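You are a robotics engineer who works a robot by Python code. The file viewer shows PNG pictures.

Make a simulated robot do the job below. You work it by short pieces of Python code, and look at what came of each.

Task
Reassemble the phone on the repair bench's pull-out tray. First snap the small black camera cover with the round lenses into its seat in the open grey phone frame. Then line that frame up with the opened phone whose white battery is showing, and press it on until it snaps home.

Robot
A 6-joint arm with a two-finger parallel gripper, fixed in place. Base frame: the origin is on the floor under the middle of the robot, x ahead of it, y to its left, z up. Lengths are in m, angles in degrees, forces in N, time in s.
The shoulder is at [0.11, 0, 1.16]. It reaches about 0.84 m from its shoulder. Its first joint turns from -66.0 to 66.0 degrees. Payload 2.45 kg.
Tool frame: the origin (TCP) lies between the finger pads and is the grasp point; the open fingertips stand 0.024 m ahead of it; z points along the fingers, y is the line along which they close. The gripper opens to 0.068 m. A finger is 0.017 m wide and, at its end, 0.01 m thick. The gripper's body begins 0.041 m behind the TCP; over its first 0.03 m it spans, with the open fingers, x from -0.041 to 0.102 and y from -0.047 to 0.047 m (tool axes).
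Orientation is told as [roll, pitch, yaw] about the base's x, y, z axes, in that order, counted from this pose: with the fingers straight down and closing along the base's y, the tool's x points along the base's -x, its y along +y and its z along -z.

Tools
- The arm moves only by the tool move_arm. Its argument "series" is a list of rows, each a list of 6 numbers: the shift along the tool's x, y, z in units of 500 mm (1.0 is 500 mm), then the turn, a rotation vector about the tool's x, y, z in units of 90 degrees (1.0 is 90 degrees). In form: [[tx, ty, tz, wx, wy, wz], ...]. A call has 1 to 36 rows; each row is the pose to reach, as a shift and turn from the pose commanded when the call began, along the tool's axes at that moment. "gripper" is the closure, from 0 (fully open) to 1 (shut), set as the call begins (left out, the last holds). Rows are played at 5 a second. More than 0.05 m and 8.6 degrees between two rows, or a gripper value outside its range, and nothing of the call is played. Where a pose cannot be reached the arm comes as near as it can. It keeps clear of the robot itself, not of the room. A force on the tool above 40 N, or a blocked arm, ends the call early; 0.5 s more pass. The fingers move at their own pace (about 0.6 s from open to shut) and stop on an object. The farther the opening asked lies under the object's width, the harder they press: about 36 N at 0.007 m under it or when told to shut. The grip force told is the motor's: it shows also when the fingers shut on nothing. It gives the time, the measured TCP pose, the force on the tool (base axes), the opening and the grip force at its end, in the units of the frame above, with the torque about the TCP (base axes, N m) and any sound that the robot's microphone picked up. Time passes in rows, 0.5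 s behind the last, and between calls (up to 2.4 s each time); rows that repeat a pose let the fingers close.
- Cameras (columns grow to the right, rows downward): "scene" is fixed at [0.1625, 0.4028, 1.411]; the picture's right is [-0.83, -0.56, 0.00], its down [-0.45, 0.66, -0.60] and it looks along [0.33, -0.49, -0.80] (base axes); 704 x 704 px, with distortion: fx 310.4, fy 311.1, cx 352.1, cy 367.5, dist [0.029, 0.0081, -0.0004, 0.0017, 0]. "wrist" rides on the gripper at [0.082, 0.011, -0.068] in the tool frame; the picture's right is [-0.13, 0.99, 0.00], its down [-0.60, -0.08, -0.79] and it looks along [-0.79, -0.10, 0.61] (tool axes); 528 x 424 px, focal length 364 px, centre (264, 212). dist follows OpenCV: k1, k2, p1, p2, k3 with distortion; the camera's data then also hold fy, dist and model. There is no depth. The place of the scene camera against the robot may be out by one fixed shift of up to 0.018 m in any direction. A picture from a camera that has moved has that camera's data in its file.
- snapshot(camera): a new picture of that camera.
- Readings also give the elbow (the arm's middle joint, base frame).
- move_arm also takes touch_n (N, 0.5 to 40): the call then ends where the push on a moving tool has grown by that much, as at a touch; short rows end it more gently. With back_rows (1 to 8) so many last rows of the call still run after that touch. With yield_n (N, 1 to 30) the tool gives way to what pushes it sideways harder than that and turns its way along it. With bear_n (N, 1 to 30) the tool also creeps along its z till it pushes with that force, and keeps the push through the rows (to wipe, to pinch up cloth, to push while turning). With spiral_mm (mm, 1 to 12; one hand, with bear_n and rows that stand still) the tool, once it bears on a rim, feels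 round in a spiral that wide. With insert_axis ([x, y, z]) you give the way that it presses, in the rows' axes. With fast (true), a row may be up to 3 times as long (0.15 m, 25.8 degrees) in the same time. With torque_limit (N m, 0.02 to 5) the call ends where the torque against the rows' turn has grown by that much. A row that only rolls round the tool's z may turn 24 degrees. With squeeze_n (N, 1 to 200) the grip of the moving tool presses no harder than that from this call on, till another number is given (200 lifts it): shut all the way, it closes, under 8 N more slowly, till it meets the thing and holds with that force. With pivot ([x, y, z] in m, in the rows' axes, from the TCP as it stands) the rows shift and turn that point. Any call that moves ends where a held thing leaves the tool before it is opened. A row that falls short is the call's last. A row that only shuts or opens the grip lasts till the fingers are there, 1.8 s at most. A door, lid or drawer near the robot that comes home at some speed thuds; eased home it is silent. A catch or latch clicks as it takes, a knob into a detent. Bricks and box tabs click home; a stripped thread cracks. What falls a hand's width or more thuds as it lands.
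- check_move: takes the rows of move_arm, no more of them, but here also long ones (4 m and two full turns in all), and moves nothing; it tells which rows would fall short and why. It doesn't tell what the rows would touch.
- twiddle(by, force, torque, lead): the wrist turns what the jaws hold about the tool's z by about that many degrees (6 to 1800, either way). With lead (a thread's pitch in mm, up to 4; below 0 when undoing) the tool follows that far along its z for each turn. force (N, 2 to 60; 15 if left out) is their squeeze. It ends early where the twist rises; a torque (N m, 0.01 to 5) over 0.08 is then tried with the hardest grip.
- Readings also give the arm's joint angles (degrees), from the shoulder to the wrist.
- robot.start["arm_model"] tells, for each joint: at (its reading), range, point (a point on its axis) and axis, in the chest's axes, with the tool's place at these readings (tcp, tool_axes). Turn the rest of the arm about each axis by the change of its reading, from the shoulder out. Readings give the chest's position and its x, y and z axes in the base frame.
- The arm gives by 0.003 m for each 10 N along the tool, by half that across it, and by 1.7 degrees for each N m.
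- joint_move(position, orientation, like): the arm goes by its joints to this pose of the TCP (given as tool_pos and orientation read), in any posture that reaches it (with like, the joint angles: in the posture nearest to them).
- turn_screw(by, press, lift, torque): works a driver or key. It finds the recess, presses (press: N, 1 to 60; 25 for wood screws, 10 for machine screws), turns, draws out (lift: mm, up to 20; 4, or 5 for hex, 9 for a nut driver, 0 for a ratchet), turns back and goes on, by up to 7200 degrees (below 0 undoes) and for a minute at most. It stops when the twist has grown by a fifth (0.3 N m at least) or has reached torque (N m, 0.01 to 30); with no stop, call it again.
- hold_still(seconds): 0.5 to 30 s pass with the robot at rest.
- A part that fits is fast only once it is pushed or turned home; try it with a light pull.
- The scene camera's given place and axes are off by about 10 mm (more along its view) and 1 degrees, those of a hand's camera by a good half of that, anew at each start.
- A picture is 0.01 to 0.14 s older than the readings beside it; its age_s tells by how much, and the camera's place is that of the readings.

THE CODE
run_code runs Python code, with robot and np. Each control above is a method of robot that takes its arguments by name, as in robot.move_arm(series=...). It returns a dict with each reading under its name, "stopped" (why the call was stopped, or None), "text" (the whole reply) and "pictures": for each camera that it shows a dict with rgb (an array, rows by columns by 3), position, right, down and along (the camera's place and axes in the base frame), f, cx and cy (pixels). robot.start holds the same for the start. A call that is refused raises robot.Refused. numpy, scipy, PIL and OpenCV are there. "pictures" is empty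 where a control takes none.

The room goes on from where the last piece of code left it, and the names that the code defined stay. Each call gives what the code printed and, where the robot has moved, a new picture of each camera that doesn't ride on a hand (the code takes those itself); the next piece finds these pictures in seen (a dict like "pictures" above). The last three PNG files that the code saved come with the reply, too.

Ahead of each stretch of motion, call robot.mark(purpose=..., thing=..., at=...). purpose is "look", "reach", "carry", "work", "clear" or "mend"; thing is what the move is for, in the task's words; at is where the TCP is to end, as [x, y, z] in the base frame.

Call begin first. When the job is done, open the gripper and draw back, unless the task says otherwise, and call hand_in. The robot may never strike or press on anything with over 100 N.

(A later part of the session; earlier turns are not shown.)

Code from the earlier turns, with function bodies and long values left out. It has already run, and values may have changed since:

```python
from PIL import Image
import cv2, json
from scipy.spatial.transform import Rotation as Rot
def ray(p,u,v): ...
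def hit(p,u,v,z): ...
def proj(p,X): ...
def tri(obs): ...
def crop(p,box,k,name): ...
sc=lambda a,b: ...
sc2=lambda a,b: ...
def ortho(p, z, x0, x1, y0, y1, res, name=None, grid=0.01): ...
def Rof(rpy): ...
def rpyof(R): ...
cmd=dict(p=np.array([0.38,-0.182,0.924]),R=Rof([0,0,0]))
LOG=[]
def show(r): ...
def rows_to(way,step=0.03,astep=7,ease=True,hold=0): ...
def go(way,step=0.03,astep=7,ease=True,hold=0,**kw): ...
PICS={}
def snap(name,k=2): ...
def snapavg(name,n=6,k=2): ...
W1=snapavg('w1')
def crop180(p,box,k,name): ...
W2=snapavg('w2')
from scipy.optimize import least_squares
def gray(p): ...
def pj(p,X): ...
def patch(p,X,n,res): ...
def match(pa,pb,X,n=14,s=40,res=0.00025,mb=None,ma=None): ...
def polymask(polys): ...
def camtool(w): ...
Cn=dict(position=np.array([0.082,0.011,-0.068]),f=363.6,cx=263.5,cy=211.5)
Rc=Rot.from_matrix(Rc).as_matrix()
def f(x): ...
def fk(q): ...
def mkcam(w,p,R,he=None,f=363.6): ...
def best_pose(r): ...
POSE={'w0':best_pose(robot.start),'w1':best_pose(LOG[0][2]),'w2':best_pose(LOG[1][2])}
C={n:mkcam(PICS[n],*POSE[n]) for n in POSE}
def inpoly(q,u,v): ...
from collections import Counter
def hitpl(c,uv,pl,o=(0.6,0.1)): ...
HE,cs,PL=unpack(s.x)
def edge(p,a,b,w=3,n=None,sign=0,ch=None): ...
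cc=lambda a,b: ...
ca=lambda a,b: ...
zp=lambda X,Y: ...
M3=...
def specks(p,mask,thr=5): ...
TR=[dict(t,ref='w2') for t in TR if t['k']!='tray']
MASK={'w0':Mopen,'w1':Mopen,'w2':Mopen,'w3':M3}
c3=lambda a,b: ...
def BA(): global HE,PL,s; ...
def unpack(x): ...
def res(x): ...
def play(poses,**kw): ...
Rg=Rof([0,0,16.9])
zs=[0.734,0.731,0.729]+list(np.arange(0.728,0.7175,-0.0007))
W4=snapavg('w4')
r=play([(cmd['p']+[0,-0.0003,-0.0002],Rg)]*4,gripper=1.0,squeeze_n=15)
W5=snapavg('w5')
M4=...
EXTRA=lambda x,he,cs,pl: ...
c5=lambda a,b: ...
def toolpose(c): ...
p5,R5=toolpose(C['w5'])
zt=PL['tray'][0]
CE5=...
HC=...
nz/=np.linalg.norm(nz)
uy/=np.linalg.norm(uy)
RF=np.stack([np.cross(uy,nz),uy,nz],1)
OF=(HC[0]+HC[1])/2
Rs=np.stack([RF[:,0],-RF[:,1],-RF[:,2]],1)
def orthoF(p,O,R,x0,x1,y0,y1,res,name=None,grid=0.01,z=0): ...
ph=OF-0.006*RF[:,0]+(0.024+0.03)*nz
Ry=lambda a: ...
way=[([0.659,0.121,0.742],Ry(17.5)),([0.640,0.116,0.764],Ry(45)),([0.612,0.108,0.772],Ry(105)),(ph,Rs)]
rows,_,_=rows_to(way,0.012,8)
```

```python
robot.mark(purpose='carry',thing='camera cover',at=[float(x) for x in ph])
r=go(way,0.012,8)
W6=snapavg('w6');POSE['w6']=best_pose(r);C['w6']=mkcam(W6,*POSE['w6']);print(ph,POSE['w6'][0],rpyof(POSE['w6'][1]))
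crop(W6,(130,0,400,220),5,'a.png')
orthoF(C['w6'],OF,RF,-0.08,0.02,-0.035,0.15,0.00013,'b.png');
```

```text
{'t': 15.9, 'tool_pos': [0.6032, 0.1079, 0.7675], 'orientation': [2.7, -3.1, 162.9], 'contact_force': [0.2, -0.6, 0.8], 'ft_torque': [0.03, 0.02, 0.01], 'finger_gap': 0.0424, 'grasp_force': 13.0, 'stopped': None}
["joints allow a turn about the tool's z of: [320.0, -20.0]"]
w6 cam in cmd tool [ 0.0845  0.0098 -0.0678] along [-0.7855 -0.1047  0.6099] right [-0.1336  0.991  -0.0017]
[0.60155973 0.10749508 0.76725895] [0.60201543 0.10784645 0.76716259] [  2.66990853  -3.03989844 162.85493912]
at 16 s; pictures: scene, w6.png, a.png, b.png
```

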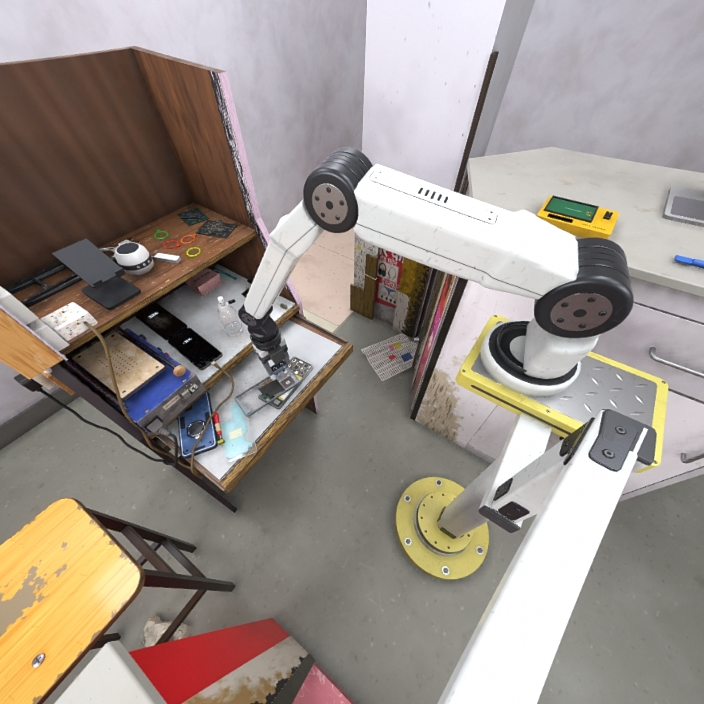

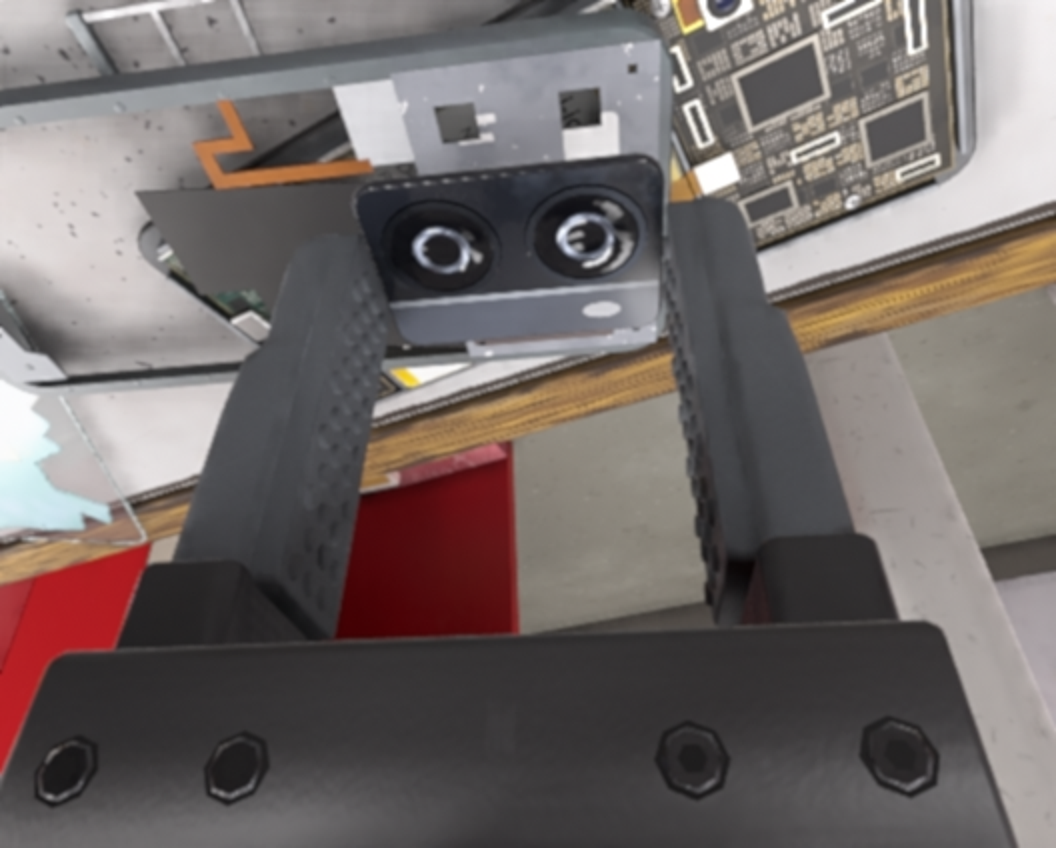

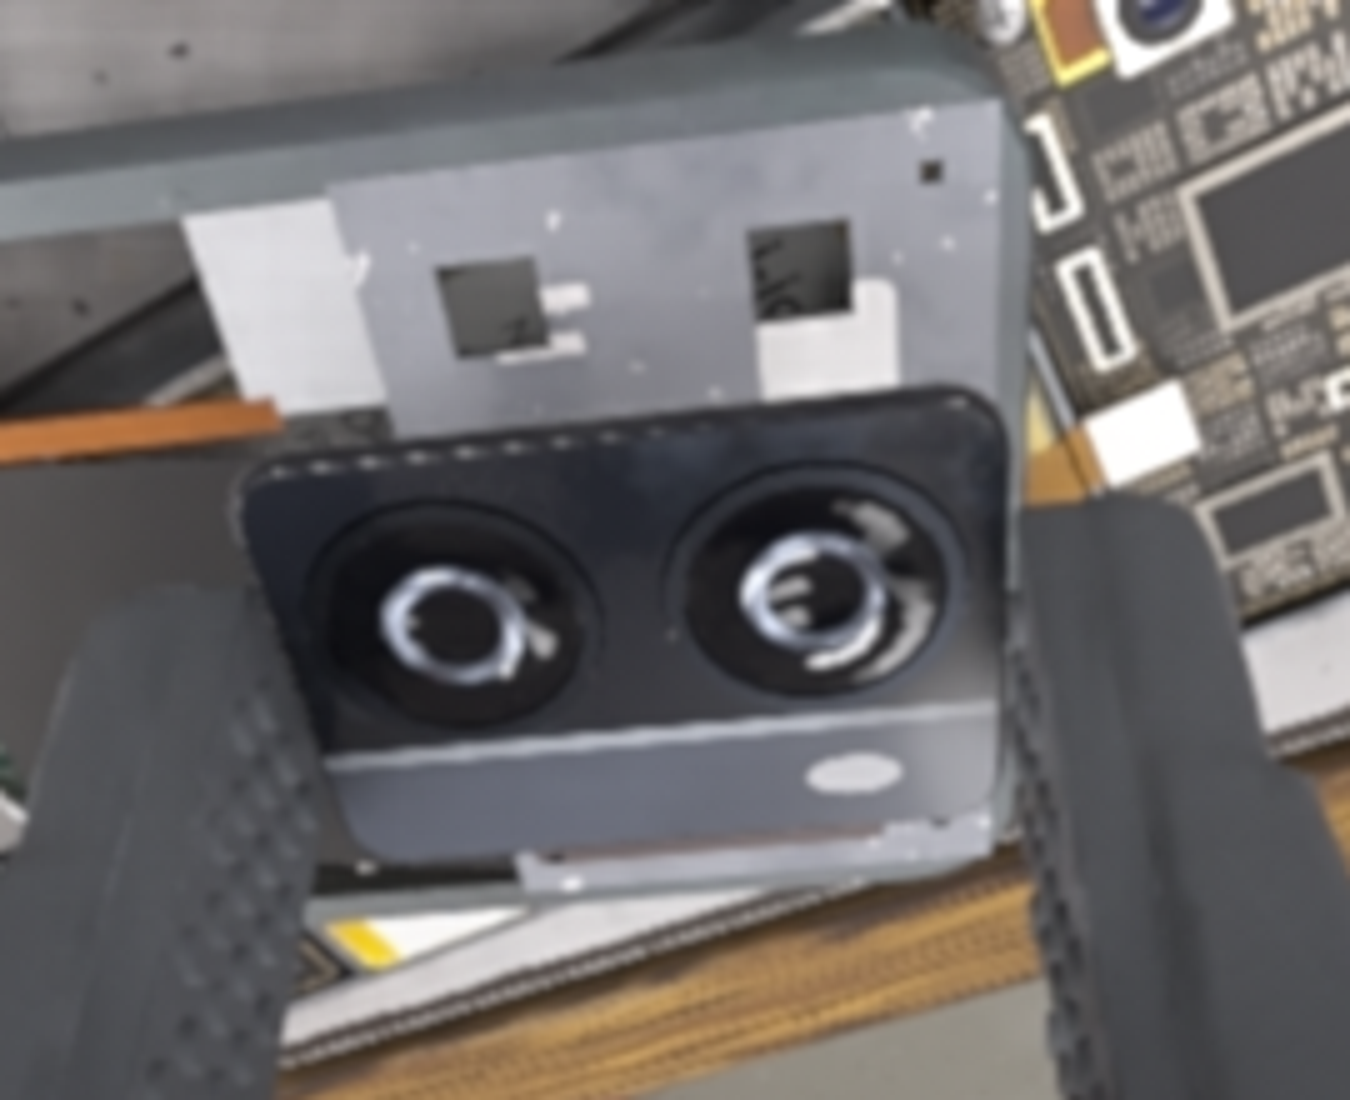

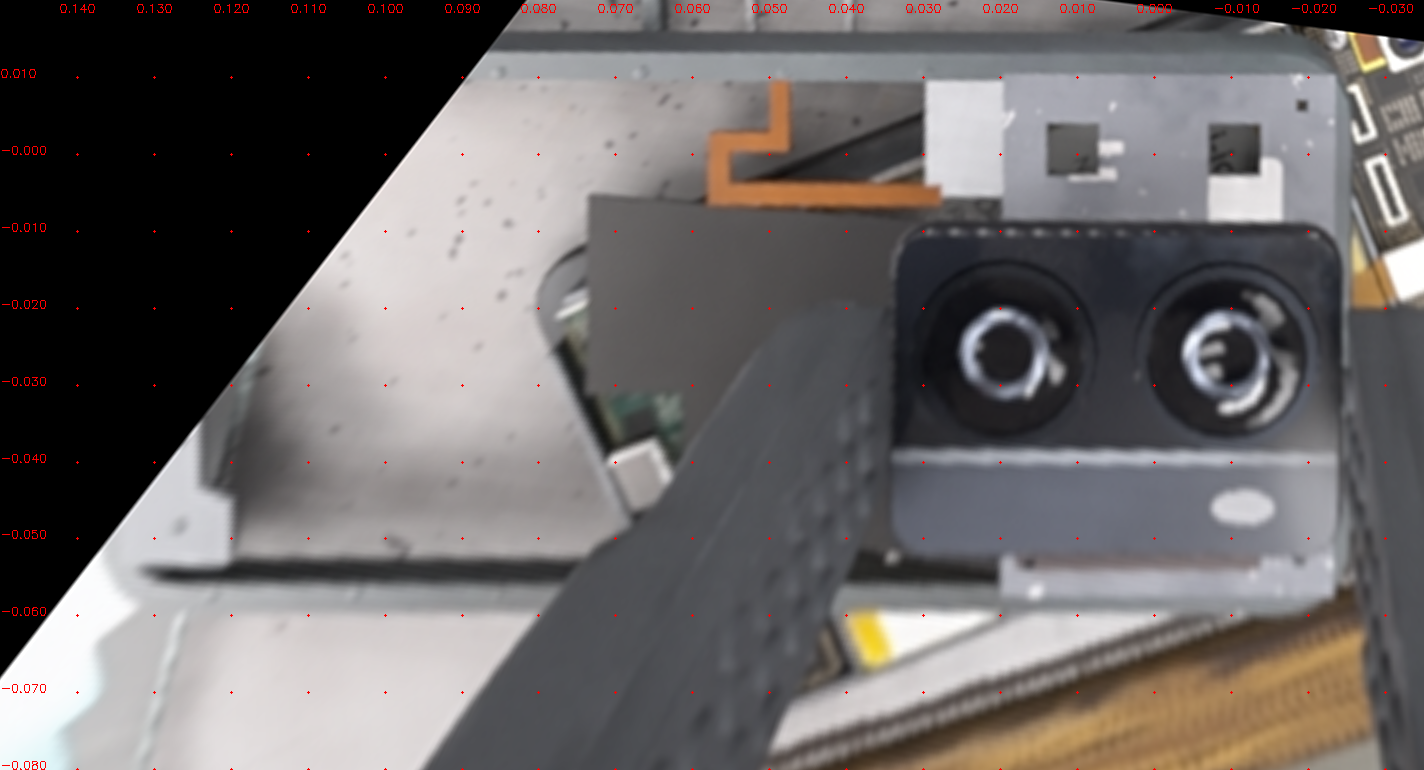

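```python
M6=polymask([[(290,240),(345,228),(348,180),(655,145),(672,195),(745,192),(795,310),(880,530),(1056,520),(1056,848),(0,848),(0,560),(165,560),(238,350)]])
MASK['w6']=M6
def patchpl(p,X,n,res,pl):
    a=(np.arange(2*n+1)-n)*res;A,B=np.meshgrid(a,a,indexing='ij')
    uv=pj(p,np.stack([X[0]+A,X[1]+B,X[2]+pl[1]*A+pl[2]*B],-1)).astype(np.float32)
    return cv2.remap(gray(p),uv[...,0],uv[...,1],cv2.INTER_CUBIC),uv
REG6={'board':[(690,30),(940,5),(935,170),(770,230),(700,150)],'plate':[(385,68),(660,35),(660,150),(410,172)],'tray':[(0,135),(185,115),(120,230),(225,340),(60,350),(0,270)]}
cand=list(cv2.goodFeaturesToTrack(gray(W6),500,0.003,7,mask=M6)[:,0]);sp=specks(W6,M6,3.5)
for k,q in REG6.items():
    for u,v in (sp if k=='tray' else cand):
        if not inpoly(q,u,v):continue
        t=dict(k=k,ref='w6',obs={'w6':np.array([u,v],float)});X=hitpl(C['w6'],t['obs']['w6'],PL[k])[0]
        for n in('w2','w1','w3','w4'):
            if n in('w3','w4') and k!='tray':continue
            m=match(C['w6'],C[n],X,s=10,n=9 if k!='board' else 12,ma=M6,mb=MASK[n])
            if m and m[1]>0.9:t['obs'][n]=m[0]
        if len(t['obs'])>1:TR.append(t)
# bright spot at the far side of the plate
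u,v=130+572/5-.5,884/5-.5;X=hitpl(C['w6'],np.array([u,v]),PL['plate'])[0]
TR.append(dict(k='plate',ref='w6',obs={'w6':np.array([u,v]),'w1':np.array([210+872/7-.5,40+261/7-.5])}))
print(Counter((t['k'],tuple(t['obs'])) for t in TR))
names=['w0','w1','w2','w3','w4','w6'];BA()
for t in TR:
    if t['ref']=='w6' and t['k']!='board':
        X,e=tri([(C[n],*t['obs'][n]) for n in t['obs']]);pl=PL[t['k']];print(t['k'],X.round(4),e,round((X[2]-pl[0]-pl[1]*(X[0]-.6)-pl[2]*(X[1]-.1))*1000,2))
```

```text
Counter({('board', ('w2', 'w1')): 30, ('plate', ('w2', 'w1')): 28, ('board', ('w6', 'w1')): 25, ('plate', ('w6', 'w2', 'w1')): 21, ('tray', ('w3', 'w2', 'w1', 'w4')): 7, ('tray', ('w6', 'w2')): 7, ('board', ('w6', 'w2', 'w1')): 6, ('tray', ('w3', 'w2', 'w4')): 5, ('tray', ('w3', 'w1', 'w4')): 4, ('board', ('w6', 'w2')): 3, ('board', ('w2', 'w1', 'w0')): 2, ('tray', ('w3', 'w2')): 2, ('tray', ('w3', 'w2', 'w1')): 2, ('plate', ('w6', 'w1')): 2, ('tray', ('w3', 'w1')): 1, ('plate', ('w6', 'w2')): 1, ('tray', ('w6', 'w1')): 1})
429.82531928289814 462
[-0.0106  0.0009  0.0063  0.684  -0.1413  0.037   0.008   0.7047  0.7     0.7133 -0.0598 -0.0286  0.0019]
[0.0003 0.0002 0.0003 0.0423 0.0735 0.0731 0.0001 0.0003 0.0003 0.0003 0.0012 0.0012 0.0003]
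[[ 0.0002 -0.0002  0.0001 -0.0046 -0.0183 -0.0242]
 [-0.0001 -0.      0.0001 -0.0332  0.057  -0.0302]
 [ 0.0001  0.     -0.      0.0204 -0.0208 -0.0153]
 [ 0.0002  0.0004  0.0002  0.0343 -0.0558  0.0277]
 [-0.0001 -0.0005 -0.0001 -0.0298  0.0311 -0.0757]
 [-0.0003  0.0002 -0.0003 -0.0233  0.0085  0.0909]]
[-1.1  0.2 -0.  -0.   0.3 -0.7  0.1 -0.8  1.5  1.  -0.3 -0.8 -0.7 -0.6  0.2  1.5]
plate [0.5975 0.0924 0.7138] [0.1, 0.2, 0.2] 0.12
plate [0.6041 0.0838 0.7134] [0.0, 0.1, 0.1] -0.04
plate [0.6108 0.1161 0.7121] [0.1, 0.0, 0.1] -0.09
plate [0.6036 0.1125 0.7128] [0.1, 0.0, 0.1] 0.07
plate [0.5993 0.0981 0.7135] [0.0, 0.1, 0.2] 0.09
plate [0.6027 0.0909 0.7131] [0.1, 0.1, 0.2] -0.24
plate [0.6067 0.1105 0.7126] [0.1, 0.0, 0.1] 0.04
plate [0.6054 0.1177 0.7128] [0.0, 0.0, 0.0] 0.36
plate [0.6021 0.1102 0.7127] [0.1, 0.0, 0.1] -0.11
plate [0.6054 0.1084 0.7126] [0.0, 0.0] -0.07
plate [0.6139 0.1204 0.7119] [0.0, 0.0, 0.1] 0.02
plate [0.6038 0.1155 0.7127] [0.0, 0.1, 0.1] 0.08
plate [0.6046 0.0962 0.713 ] [0.2, 0.1, 0.3] -0.15
plate [0.6106 0.108  0.7124] [0.0, 0.0, 0.0] 0.01
plate [0.6179 0.1207 0.7114] [0.0, 0.1, 0.0] -0.22
plate [0.6009 0.081  0.7139] [0.2, 0.2] 0.16
plate [0.6092 0.1107 0.7125] [0.1, 0.1, 0.1] 0.12
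plate [0.5977 0.0893 0.7137] [0.1, 0.1, 0.1] 0.03
plate [0.6015 0.096  0.7134] [0.1, 0.2, 0.3] 0.06
plate [0.5989 0.0952 0.7137] [0.2, 0.2, 0.3] 0.19
plate [0.6119 0.1221 0.7119] [0.0, 0.1, 0.1] -0.05
plate [0.6132 0.117  0.7121] [0.1, 0.1, 0.2] 0.07
plate [0.6005 0.0903 0.7136] [0.1, 0.0, 0.1] 0.08
tray [0.6187 0.1973 0.7   ] [0.0, 0.0] -0.01
tray [0.6199 0.2009 0.7001] [0.0, 0.0] 0.02
tray [0.6146 0.196  0.7   ] [0.0, 0.0] -0.02
tray [0.6146 0.203  0.7   ] [0.0, 0.0] -0.02
tray [0.6051 0.2    0.7001] [0.0, 0.0] 0.03
tray [0.6134 0.2193 0.7001] [0.0, 0.0] 0.01
tray [0.5992 0.2056 0.7001] [0.0, 0.0] 0.01
tray [0.6056 0.2213 0.7   ] [0.0, 0.0] -0.06
plate [0.5537 0.1355 0.715 ] [0.0, 0.0] -0.03
at 16 s; pictures: none, as the robot has not moved
```

```python
C['w5']=dict(C['w4'],rgb=W5['rgb'],g=gray(W5));p5,R5=toolpose(C['w5']);zt=PL['tray'][0]
for k,e in CE5.items():
    X=(hitpl(C['w5'],e,[zt+(0 if k=='near' else .0016),0,0])-p5)@R5;print(k,(X*1000).round(1).tolist())
HC=[hitpl(C['w2'],np.array(H),PL['plate']).mean(0) for H in([ca(400,338),ca(508,375),ca(473,462),ca(368,425)],[ca(727,447),ca(828,478),ca(785,555),ca(686,523)])]
c6=lambda a,b:(130+a/5-.5,b/5-.5)
HC6=[hitpl(C['w6'],np.array(H),PL['plate']).mean(0) for H in([c6(745,228),c6(851,216),c6(854,312),c6(754,323)],[c6(434,266),c6(537,254),c6(552,346),c6(456,357)])]
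print(np.round(HC,4),np.round(HC6,4))
nz=np.array([-PL['plate'][1],-PL['plate'][2],1]);nz/=np.linalg.norm(nz)
for n,e in(('w6',edge(W6,(5,45),(235,14),w=3)),('w2',edge(W2,(205,107),(315,143),w=3)),('w1',edge(W1,(440,87.5),(510,104),w=3))):
    X=hitpl(C[n],e,PL['plate']);d=X[1]-X[0];print(n,np.degrees(np.arctan2(d[0],d[1]))%180)
uy=HC[1]-HC[0]+HC6[1]-HC6[0];uy/=np.linalg.norm(uy);print(np.degrees(np.arctan2(uy[0],uy[1])))
RF=np.stack([np.cross(uy,nz),uy,nz],1);OF=np.mean(HC+HC6,0)
Rs=np.stack([RF[:,0],-RF[:,1],-RF[:,2]],1);print(OF,rpyof(Rs))
def locate(name,mask,kinds=('board','tray'),s=10,verbose=True):
    c0=mkcam(PICS[name],*POSE[name]);XS=[];US=[]
    for t in TR:
        if t['k'] not in kinds:continue
        X=hitpl(C[t['ref']],t['obs'][t['ref']],PL[t['k']])[0]
        if t['k']=='board' and 'w6' in t['obs']:X=tri([(C[n],*t['obs'][n]) for n in t['obs']])[0]
        elif t['k']=='board':continue
        if (X-c0['position'])@c0['along']<0.03:continue
        m=match(C[t['ref']],c0,X,s=s,n=11,ma=MASK[t['ref']],mb=mask)
        if m and m[1]>0.88:XS.append(X);US.append(m[0])
    XS=np.array(XS);US=np.array(US)
    mk=lambda d:mkcam(PICS[name],POSE[name][0]+d[:3],Rot.from_rotvec(d[3:],degrees=True).as_matrix()@POSE[name][1])
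    f=lambda d:np.r_[(pj(mk(d),XS)-US).ravel()/.3,d/[.0005,.0005,.0005,.07,.07,.07]]
    q=least_squares(f,np.zeros(6),loss='soft_l1',x_scale='jac');C[name]=mk(q.x)
    if verbose:print(name,len(XS),'pts',q.x.round(4),'rms',(q.fun[:-6].std()*.3).round(2))
    return toolpose(C[name])
LENS=np.array([0.0057,0.0,0.024])
pseat=OF-Rs@LENS
robot.mark(purpose='carry',thing='camera cover',at=[float(x) for x in pseat])
r=go([(pseat+0.003*nz,Rs)],step=0.008)
W7=snapavg('w7');POSE['w7']=best_pose(r);p7,R7=locate('w7',M6)
print('cover in seat frame',((p7+R7@LENS-OF)@RF*1000).round(2),Rot.from_matrix(RF.T@R7@Rs.T@RF).as_rotvec(degrees=True).round(2))
crop(W7,(130,0,400,220),5,'a.png')
```

```text
left [[12.6, -21.2, 22.6], [-8.6, -21.4, 22.5]]
right [[13.2, 21.5, 22.6], [-10.2, 21.0, 22.6]]
near [[16.1, -16.1, 24.2], [15.9, 16.0, 24.2]]
far [[-14.4, -16.5, 22.5], [-14.6, 16.7, 22.5]]
line [[-4.4, -19.6, 22.5], [-4.7, 20.2, 22.6]]
[[0.601  0.0943 0.7134]
 [0.6071 0.1144 0.7124]] [[0.6012 0.0943 0.7134]
 [0.6072 0.1141 0.7124]]
w6 16.89531973780859
w2 16.985401639903863
w1 17.009869592075965
16.870880294298935
[0.60412577 0.10426698 0.71290352] [  2.56509177  -2.79520842 163.00394638]
{'t': 17.2, 'tool_pos': [0.6005, 0.1065, 0.7393], 'orientation': [2.7, -3.1, 162.8], 'contact_force': [0.3, 0.9, -0.3], 'ft_torque': [-0.01, 0.01, 0.0], 'finger_gap': 0.0424, 'grasp_force': 12.9, 'stopped': None}
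["joints allow a turn about the tool's z of: [320.0, -20.0]"]
w7 cam in cmd tool [ 0.0837  0.0106 -0.0663] along [-0.7885 -0.1054  0.6059] right [-0.1335  0.991  -0.0012]
w7 31 pts [ 0.0001  0.0003  0.0001 -0.0032  0.0023  0.0535] rms 0.14
cover in seat frame [0.24 0.36 2.74] [-0.09  0.26 -0.18]
at 17 s; pictures: scene, w7.png, a.png
```

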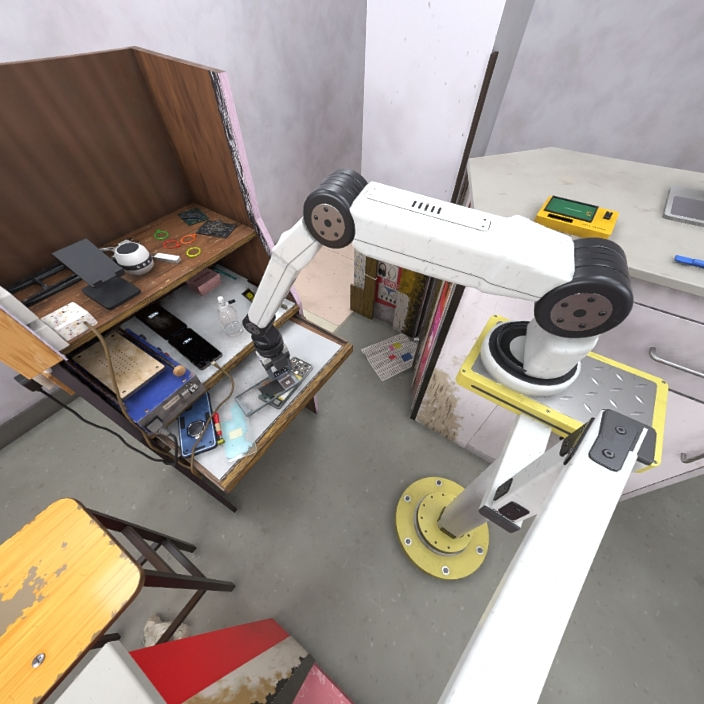

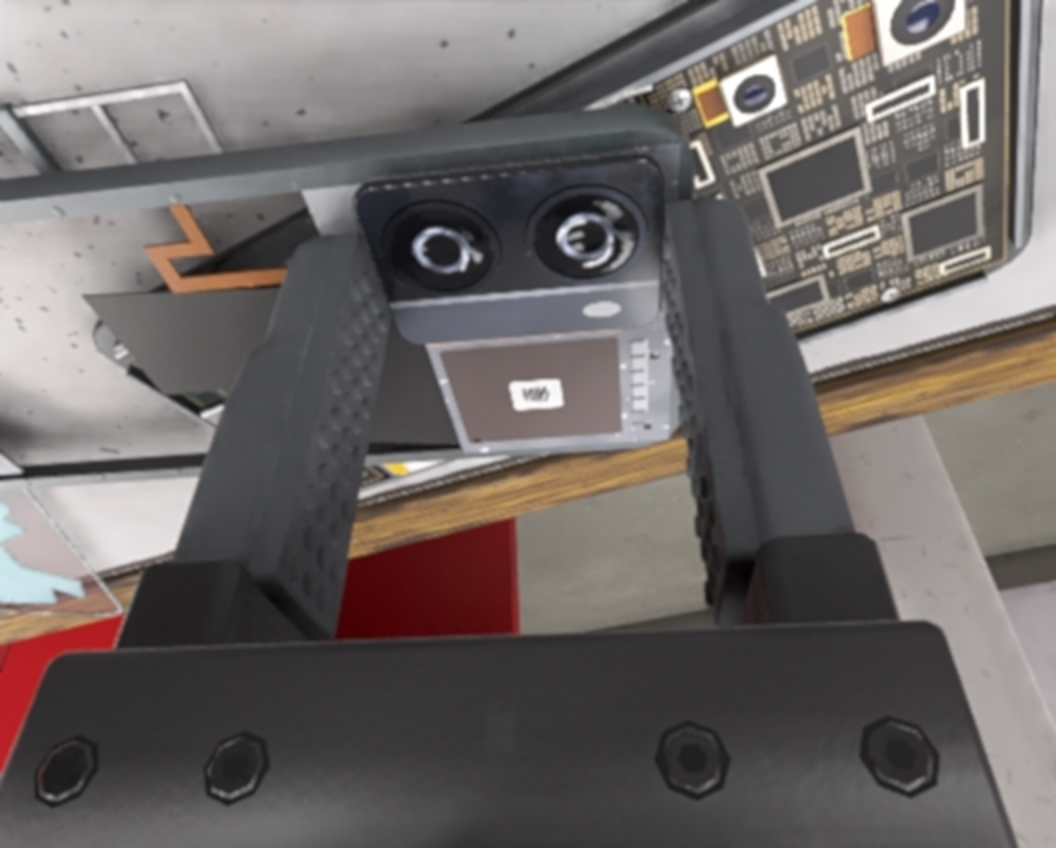

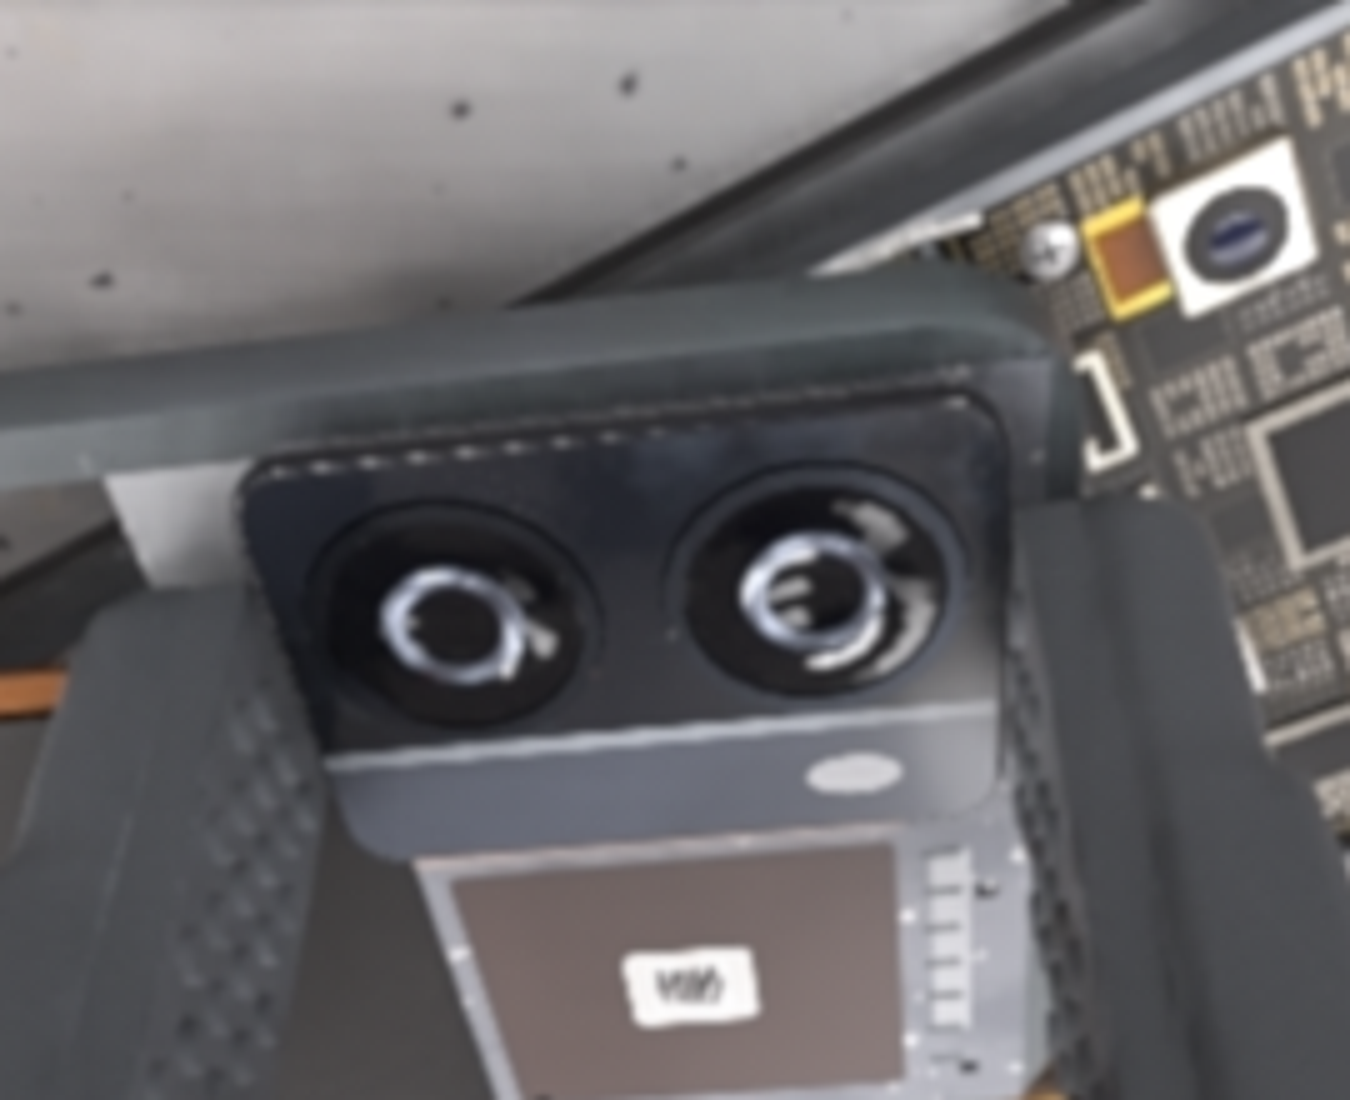

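```python
robot.mark(purpose='carry',thing='camera cover',at=[float(x) for x in pseat])
pc=pseat-0.0002*RF[:,0]-0.0003*RF[:,1]
r=play([(pc+h*nz,Rs) for h in np.arange(0.0022,-0.0045,-0.0006)],touch_n=4)
W8=snapavg('w8');POSE['w8']=best_pose(r);p8,R8=locate('w8',M6)
print('cover in seat frame',((p8+R8@LENS-OF)@RF*1000).round(2),Rot.from_matrix(RF.T@R8@Rs.T@RF).as_rotvec(degrees=True).round(2))
crop(W8,(130,0,400,220),5,'a.png')
```

```text
{'t': 19.4, 'tool_pos': [0.6011, 0.1073, 0.7371], 'orientation': [2.7, -3.1, 162.8], 'contact_force': [0.0, -0.6, 0.9], 'ft_torque': [-0.01, 0.01, -0.01], 'finger_gap': 0.0424, 'grasp_force': 13.4, 'stopped': "stopped in row 8: the force on the tool changed by as much as was asked; the commanded pose now lies on the row's line, as far along as the tool got"}
["joints allow a turn about the tool's z of: [320.0, -20.0]", 'heard: snap', "stopped in row 8: the force on the tool changed by as much as was asked; the commanded pose now lies on the row's line, as far along as the tool got"]
fk [0.6005 0.1066 0.7374] [  2.6639  -2.9665 162.8088]
w8 cam in cmd tool [ 0.0847  0.0116 -0.0679] along [-0.788  -0.1038  0.607 ] right [-0.1327  0.9911 -0.0027]
w8 30 pts [ 0.0001 -0.0003  0.     -0.0105 -0.0087  0.0337] rms 0.09
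cover in seat frame [ 0.49 -0.05  0.25] [-0.12  0.23 -0.16]
at 19 s; pictures: scene, w8.png, a.png
```

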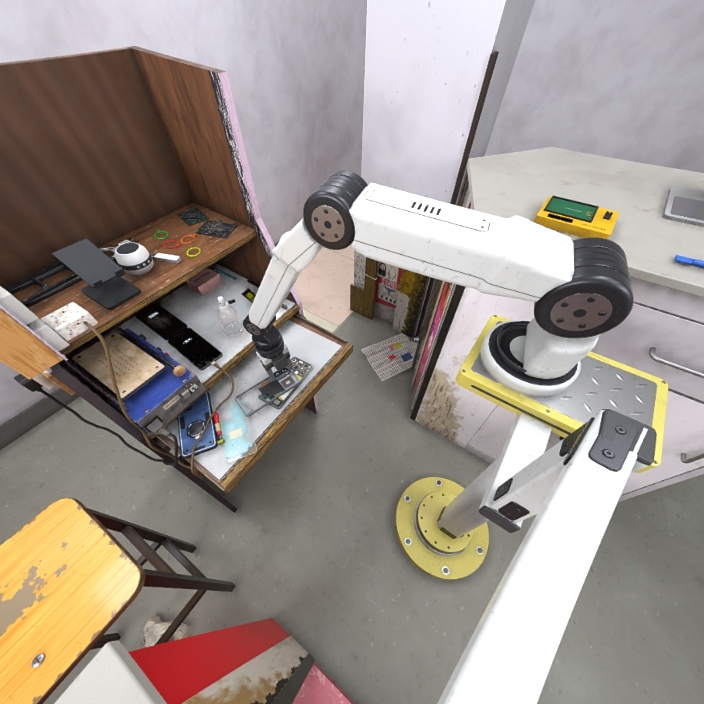

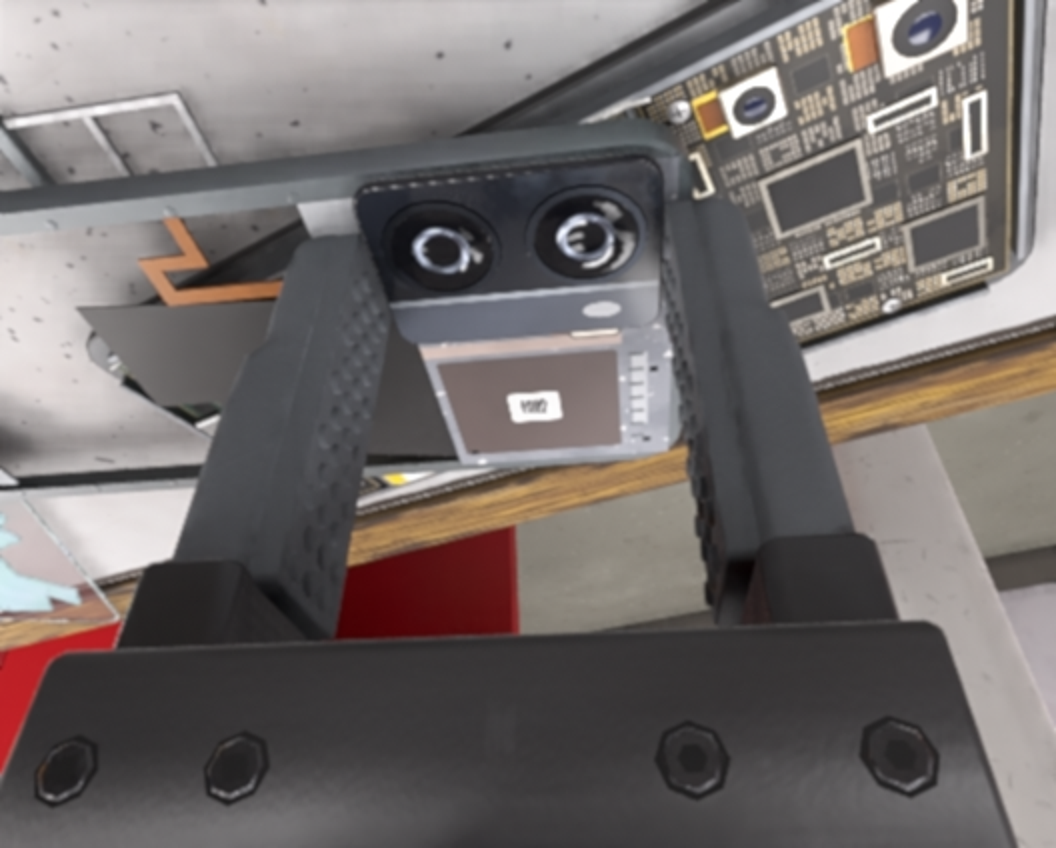

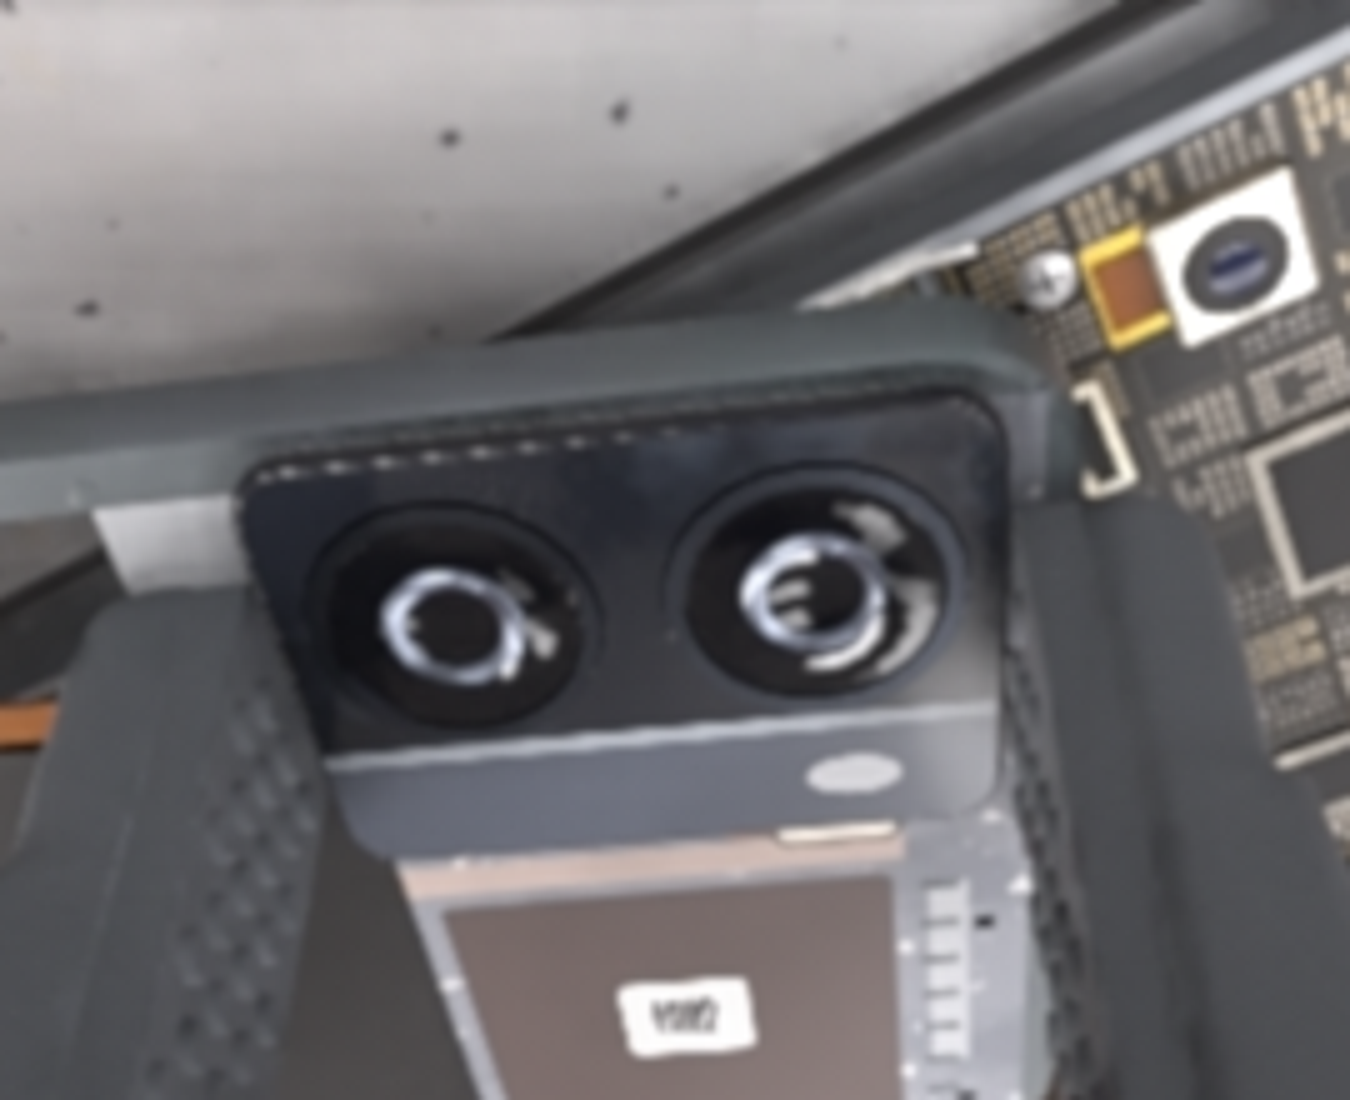

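```python
RP=Rot.from_euler('z',3.8,degrees=True).as_matrix();OP=np.array([0.571,0.110,0.700])
def stack(ns,O,R,x0,x1,y0,y1,res,z,name,axis=0):
    ims=[]
    for n in ns:
        orthoF(C[n],O,R,x0,x1,y0,y1,res,'/tmp/t.png',z=z);im=np.array(Image.open('/tmp/t.png'));cv2.putText(im,n,(50,30),0,0.7,(0,200,0),2);ims.append(im)
    Image.fromarray(np.concatenate(ims,axis)).save(name)
stack(['w1','w2'],OP,RP,-0.048,0.048,-0.09,0.09,0.00013,0.005,'a.png')
stack(['w6','w8'],OP,RP,-0.048,0.048,-0.09,0.09,0.00013,0.005,'b.png')
```

```text
at 19 s; pictures: a.png, t.png, b.png
```

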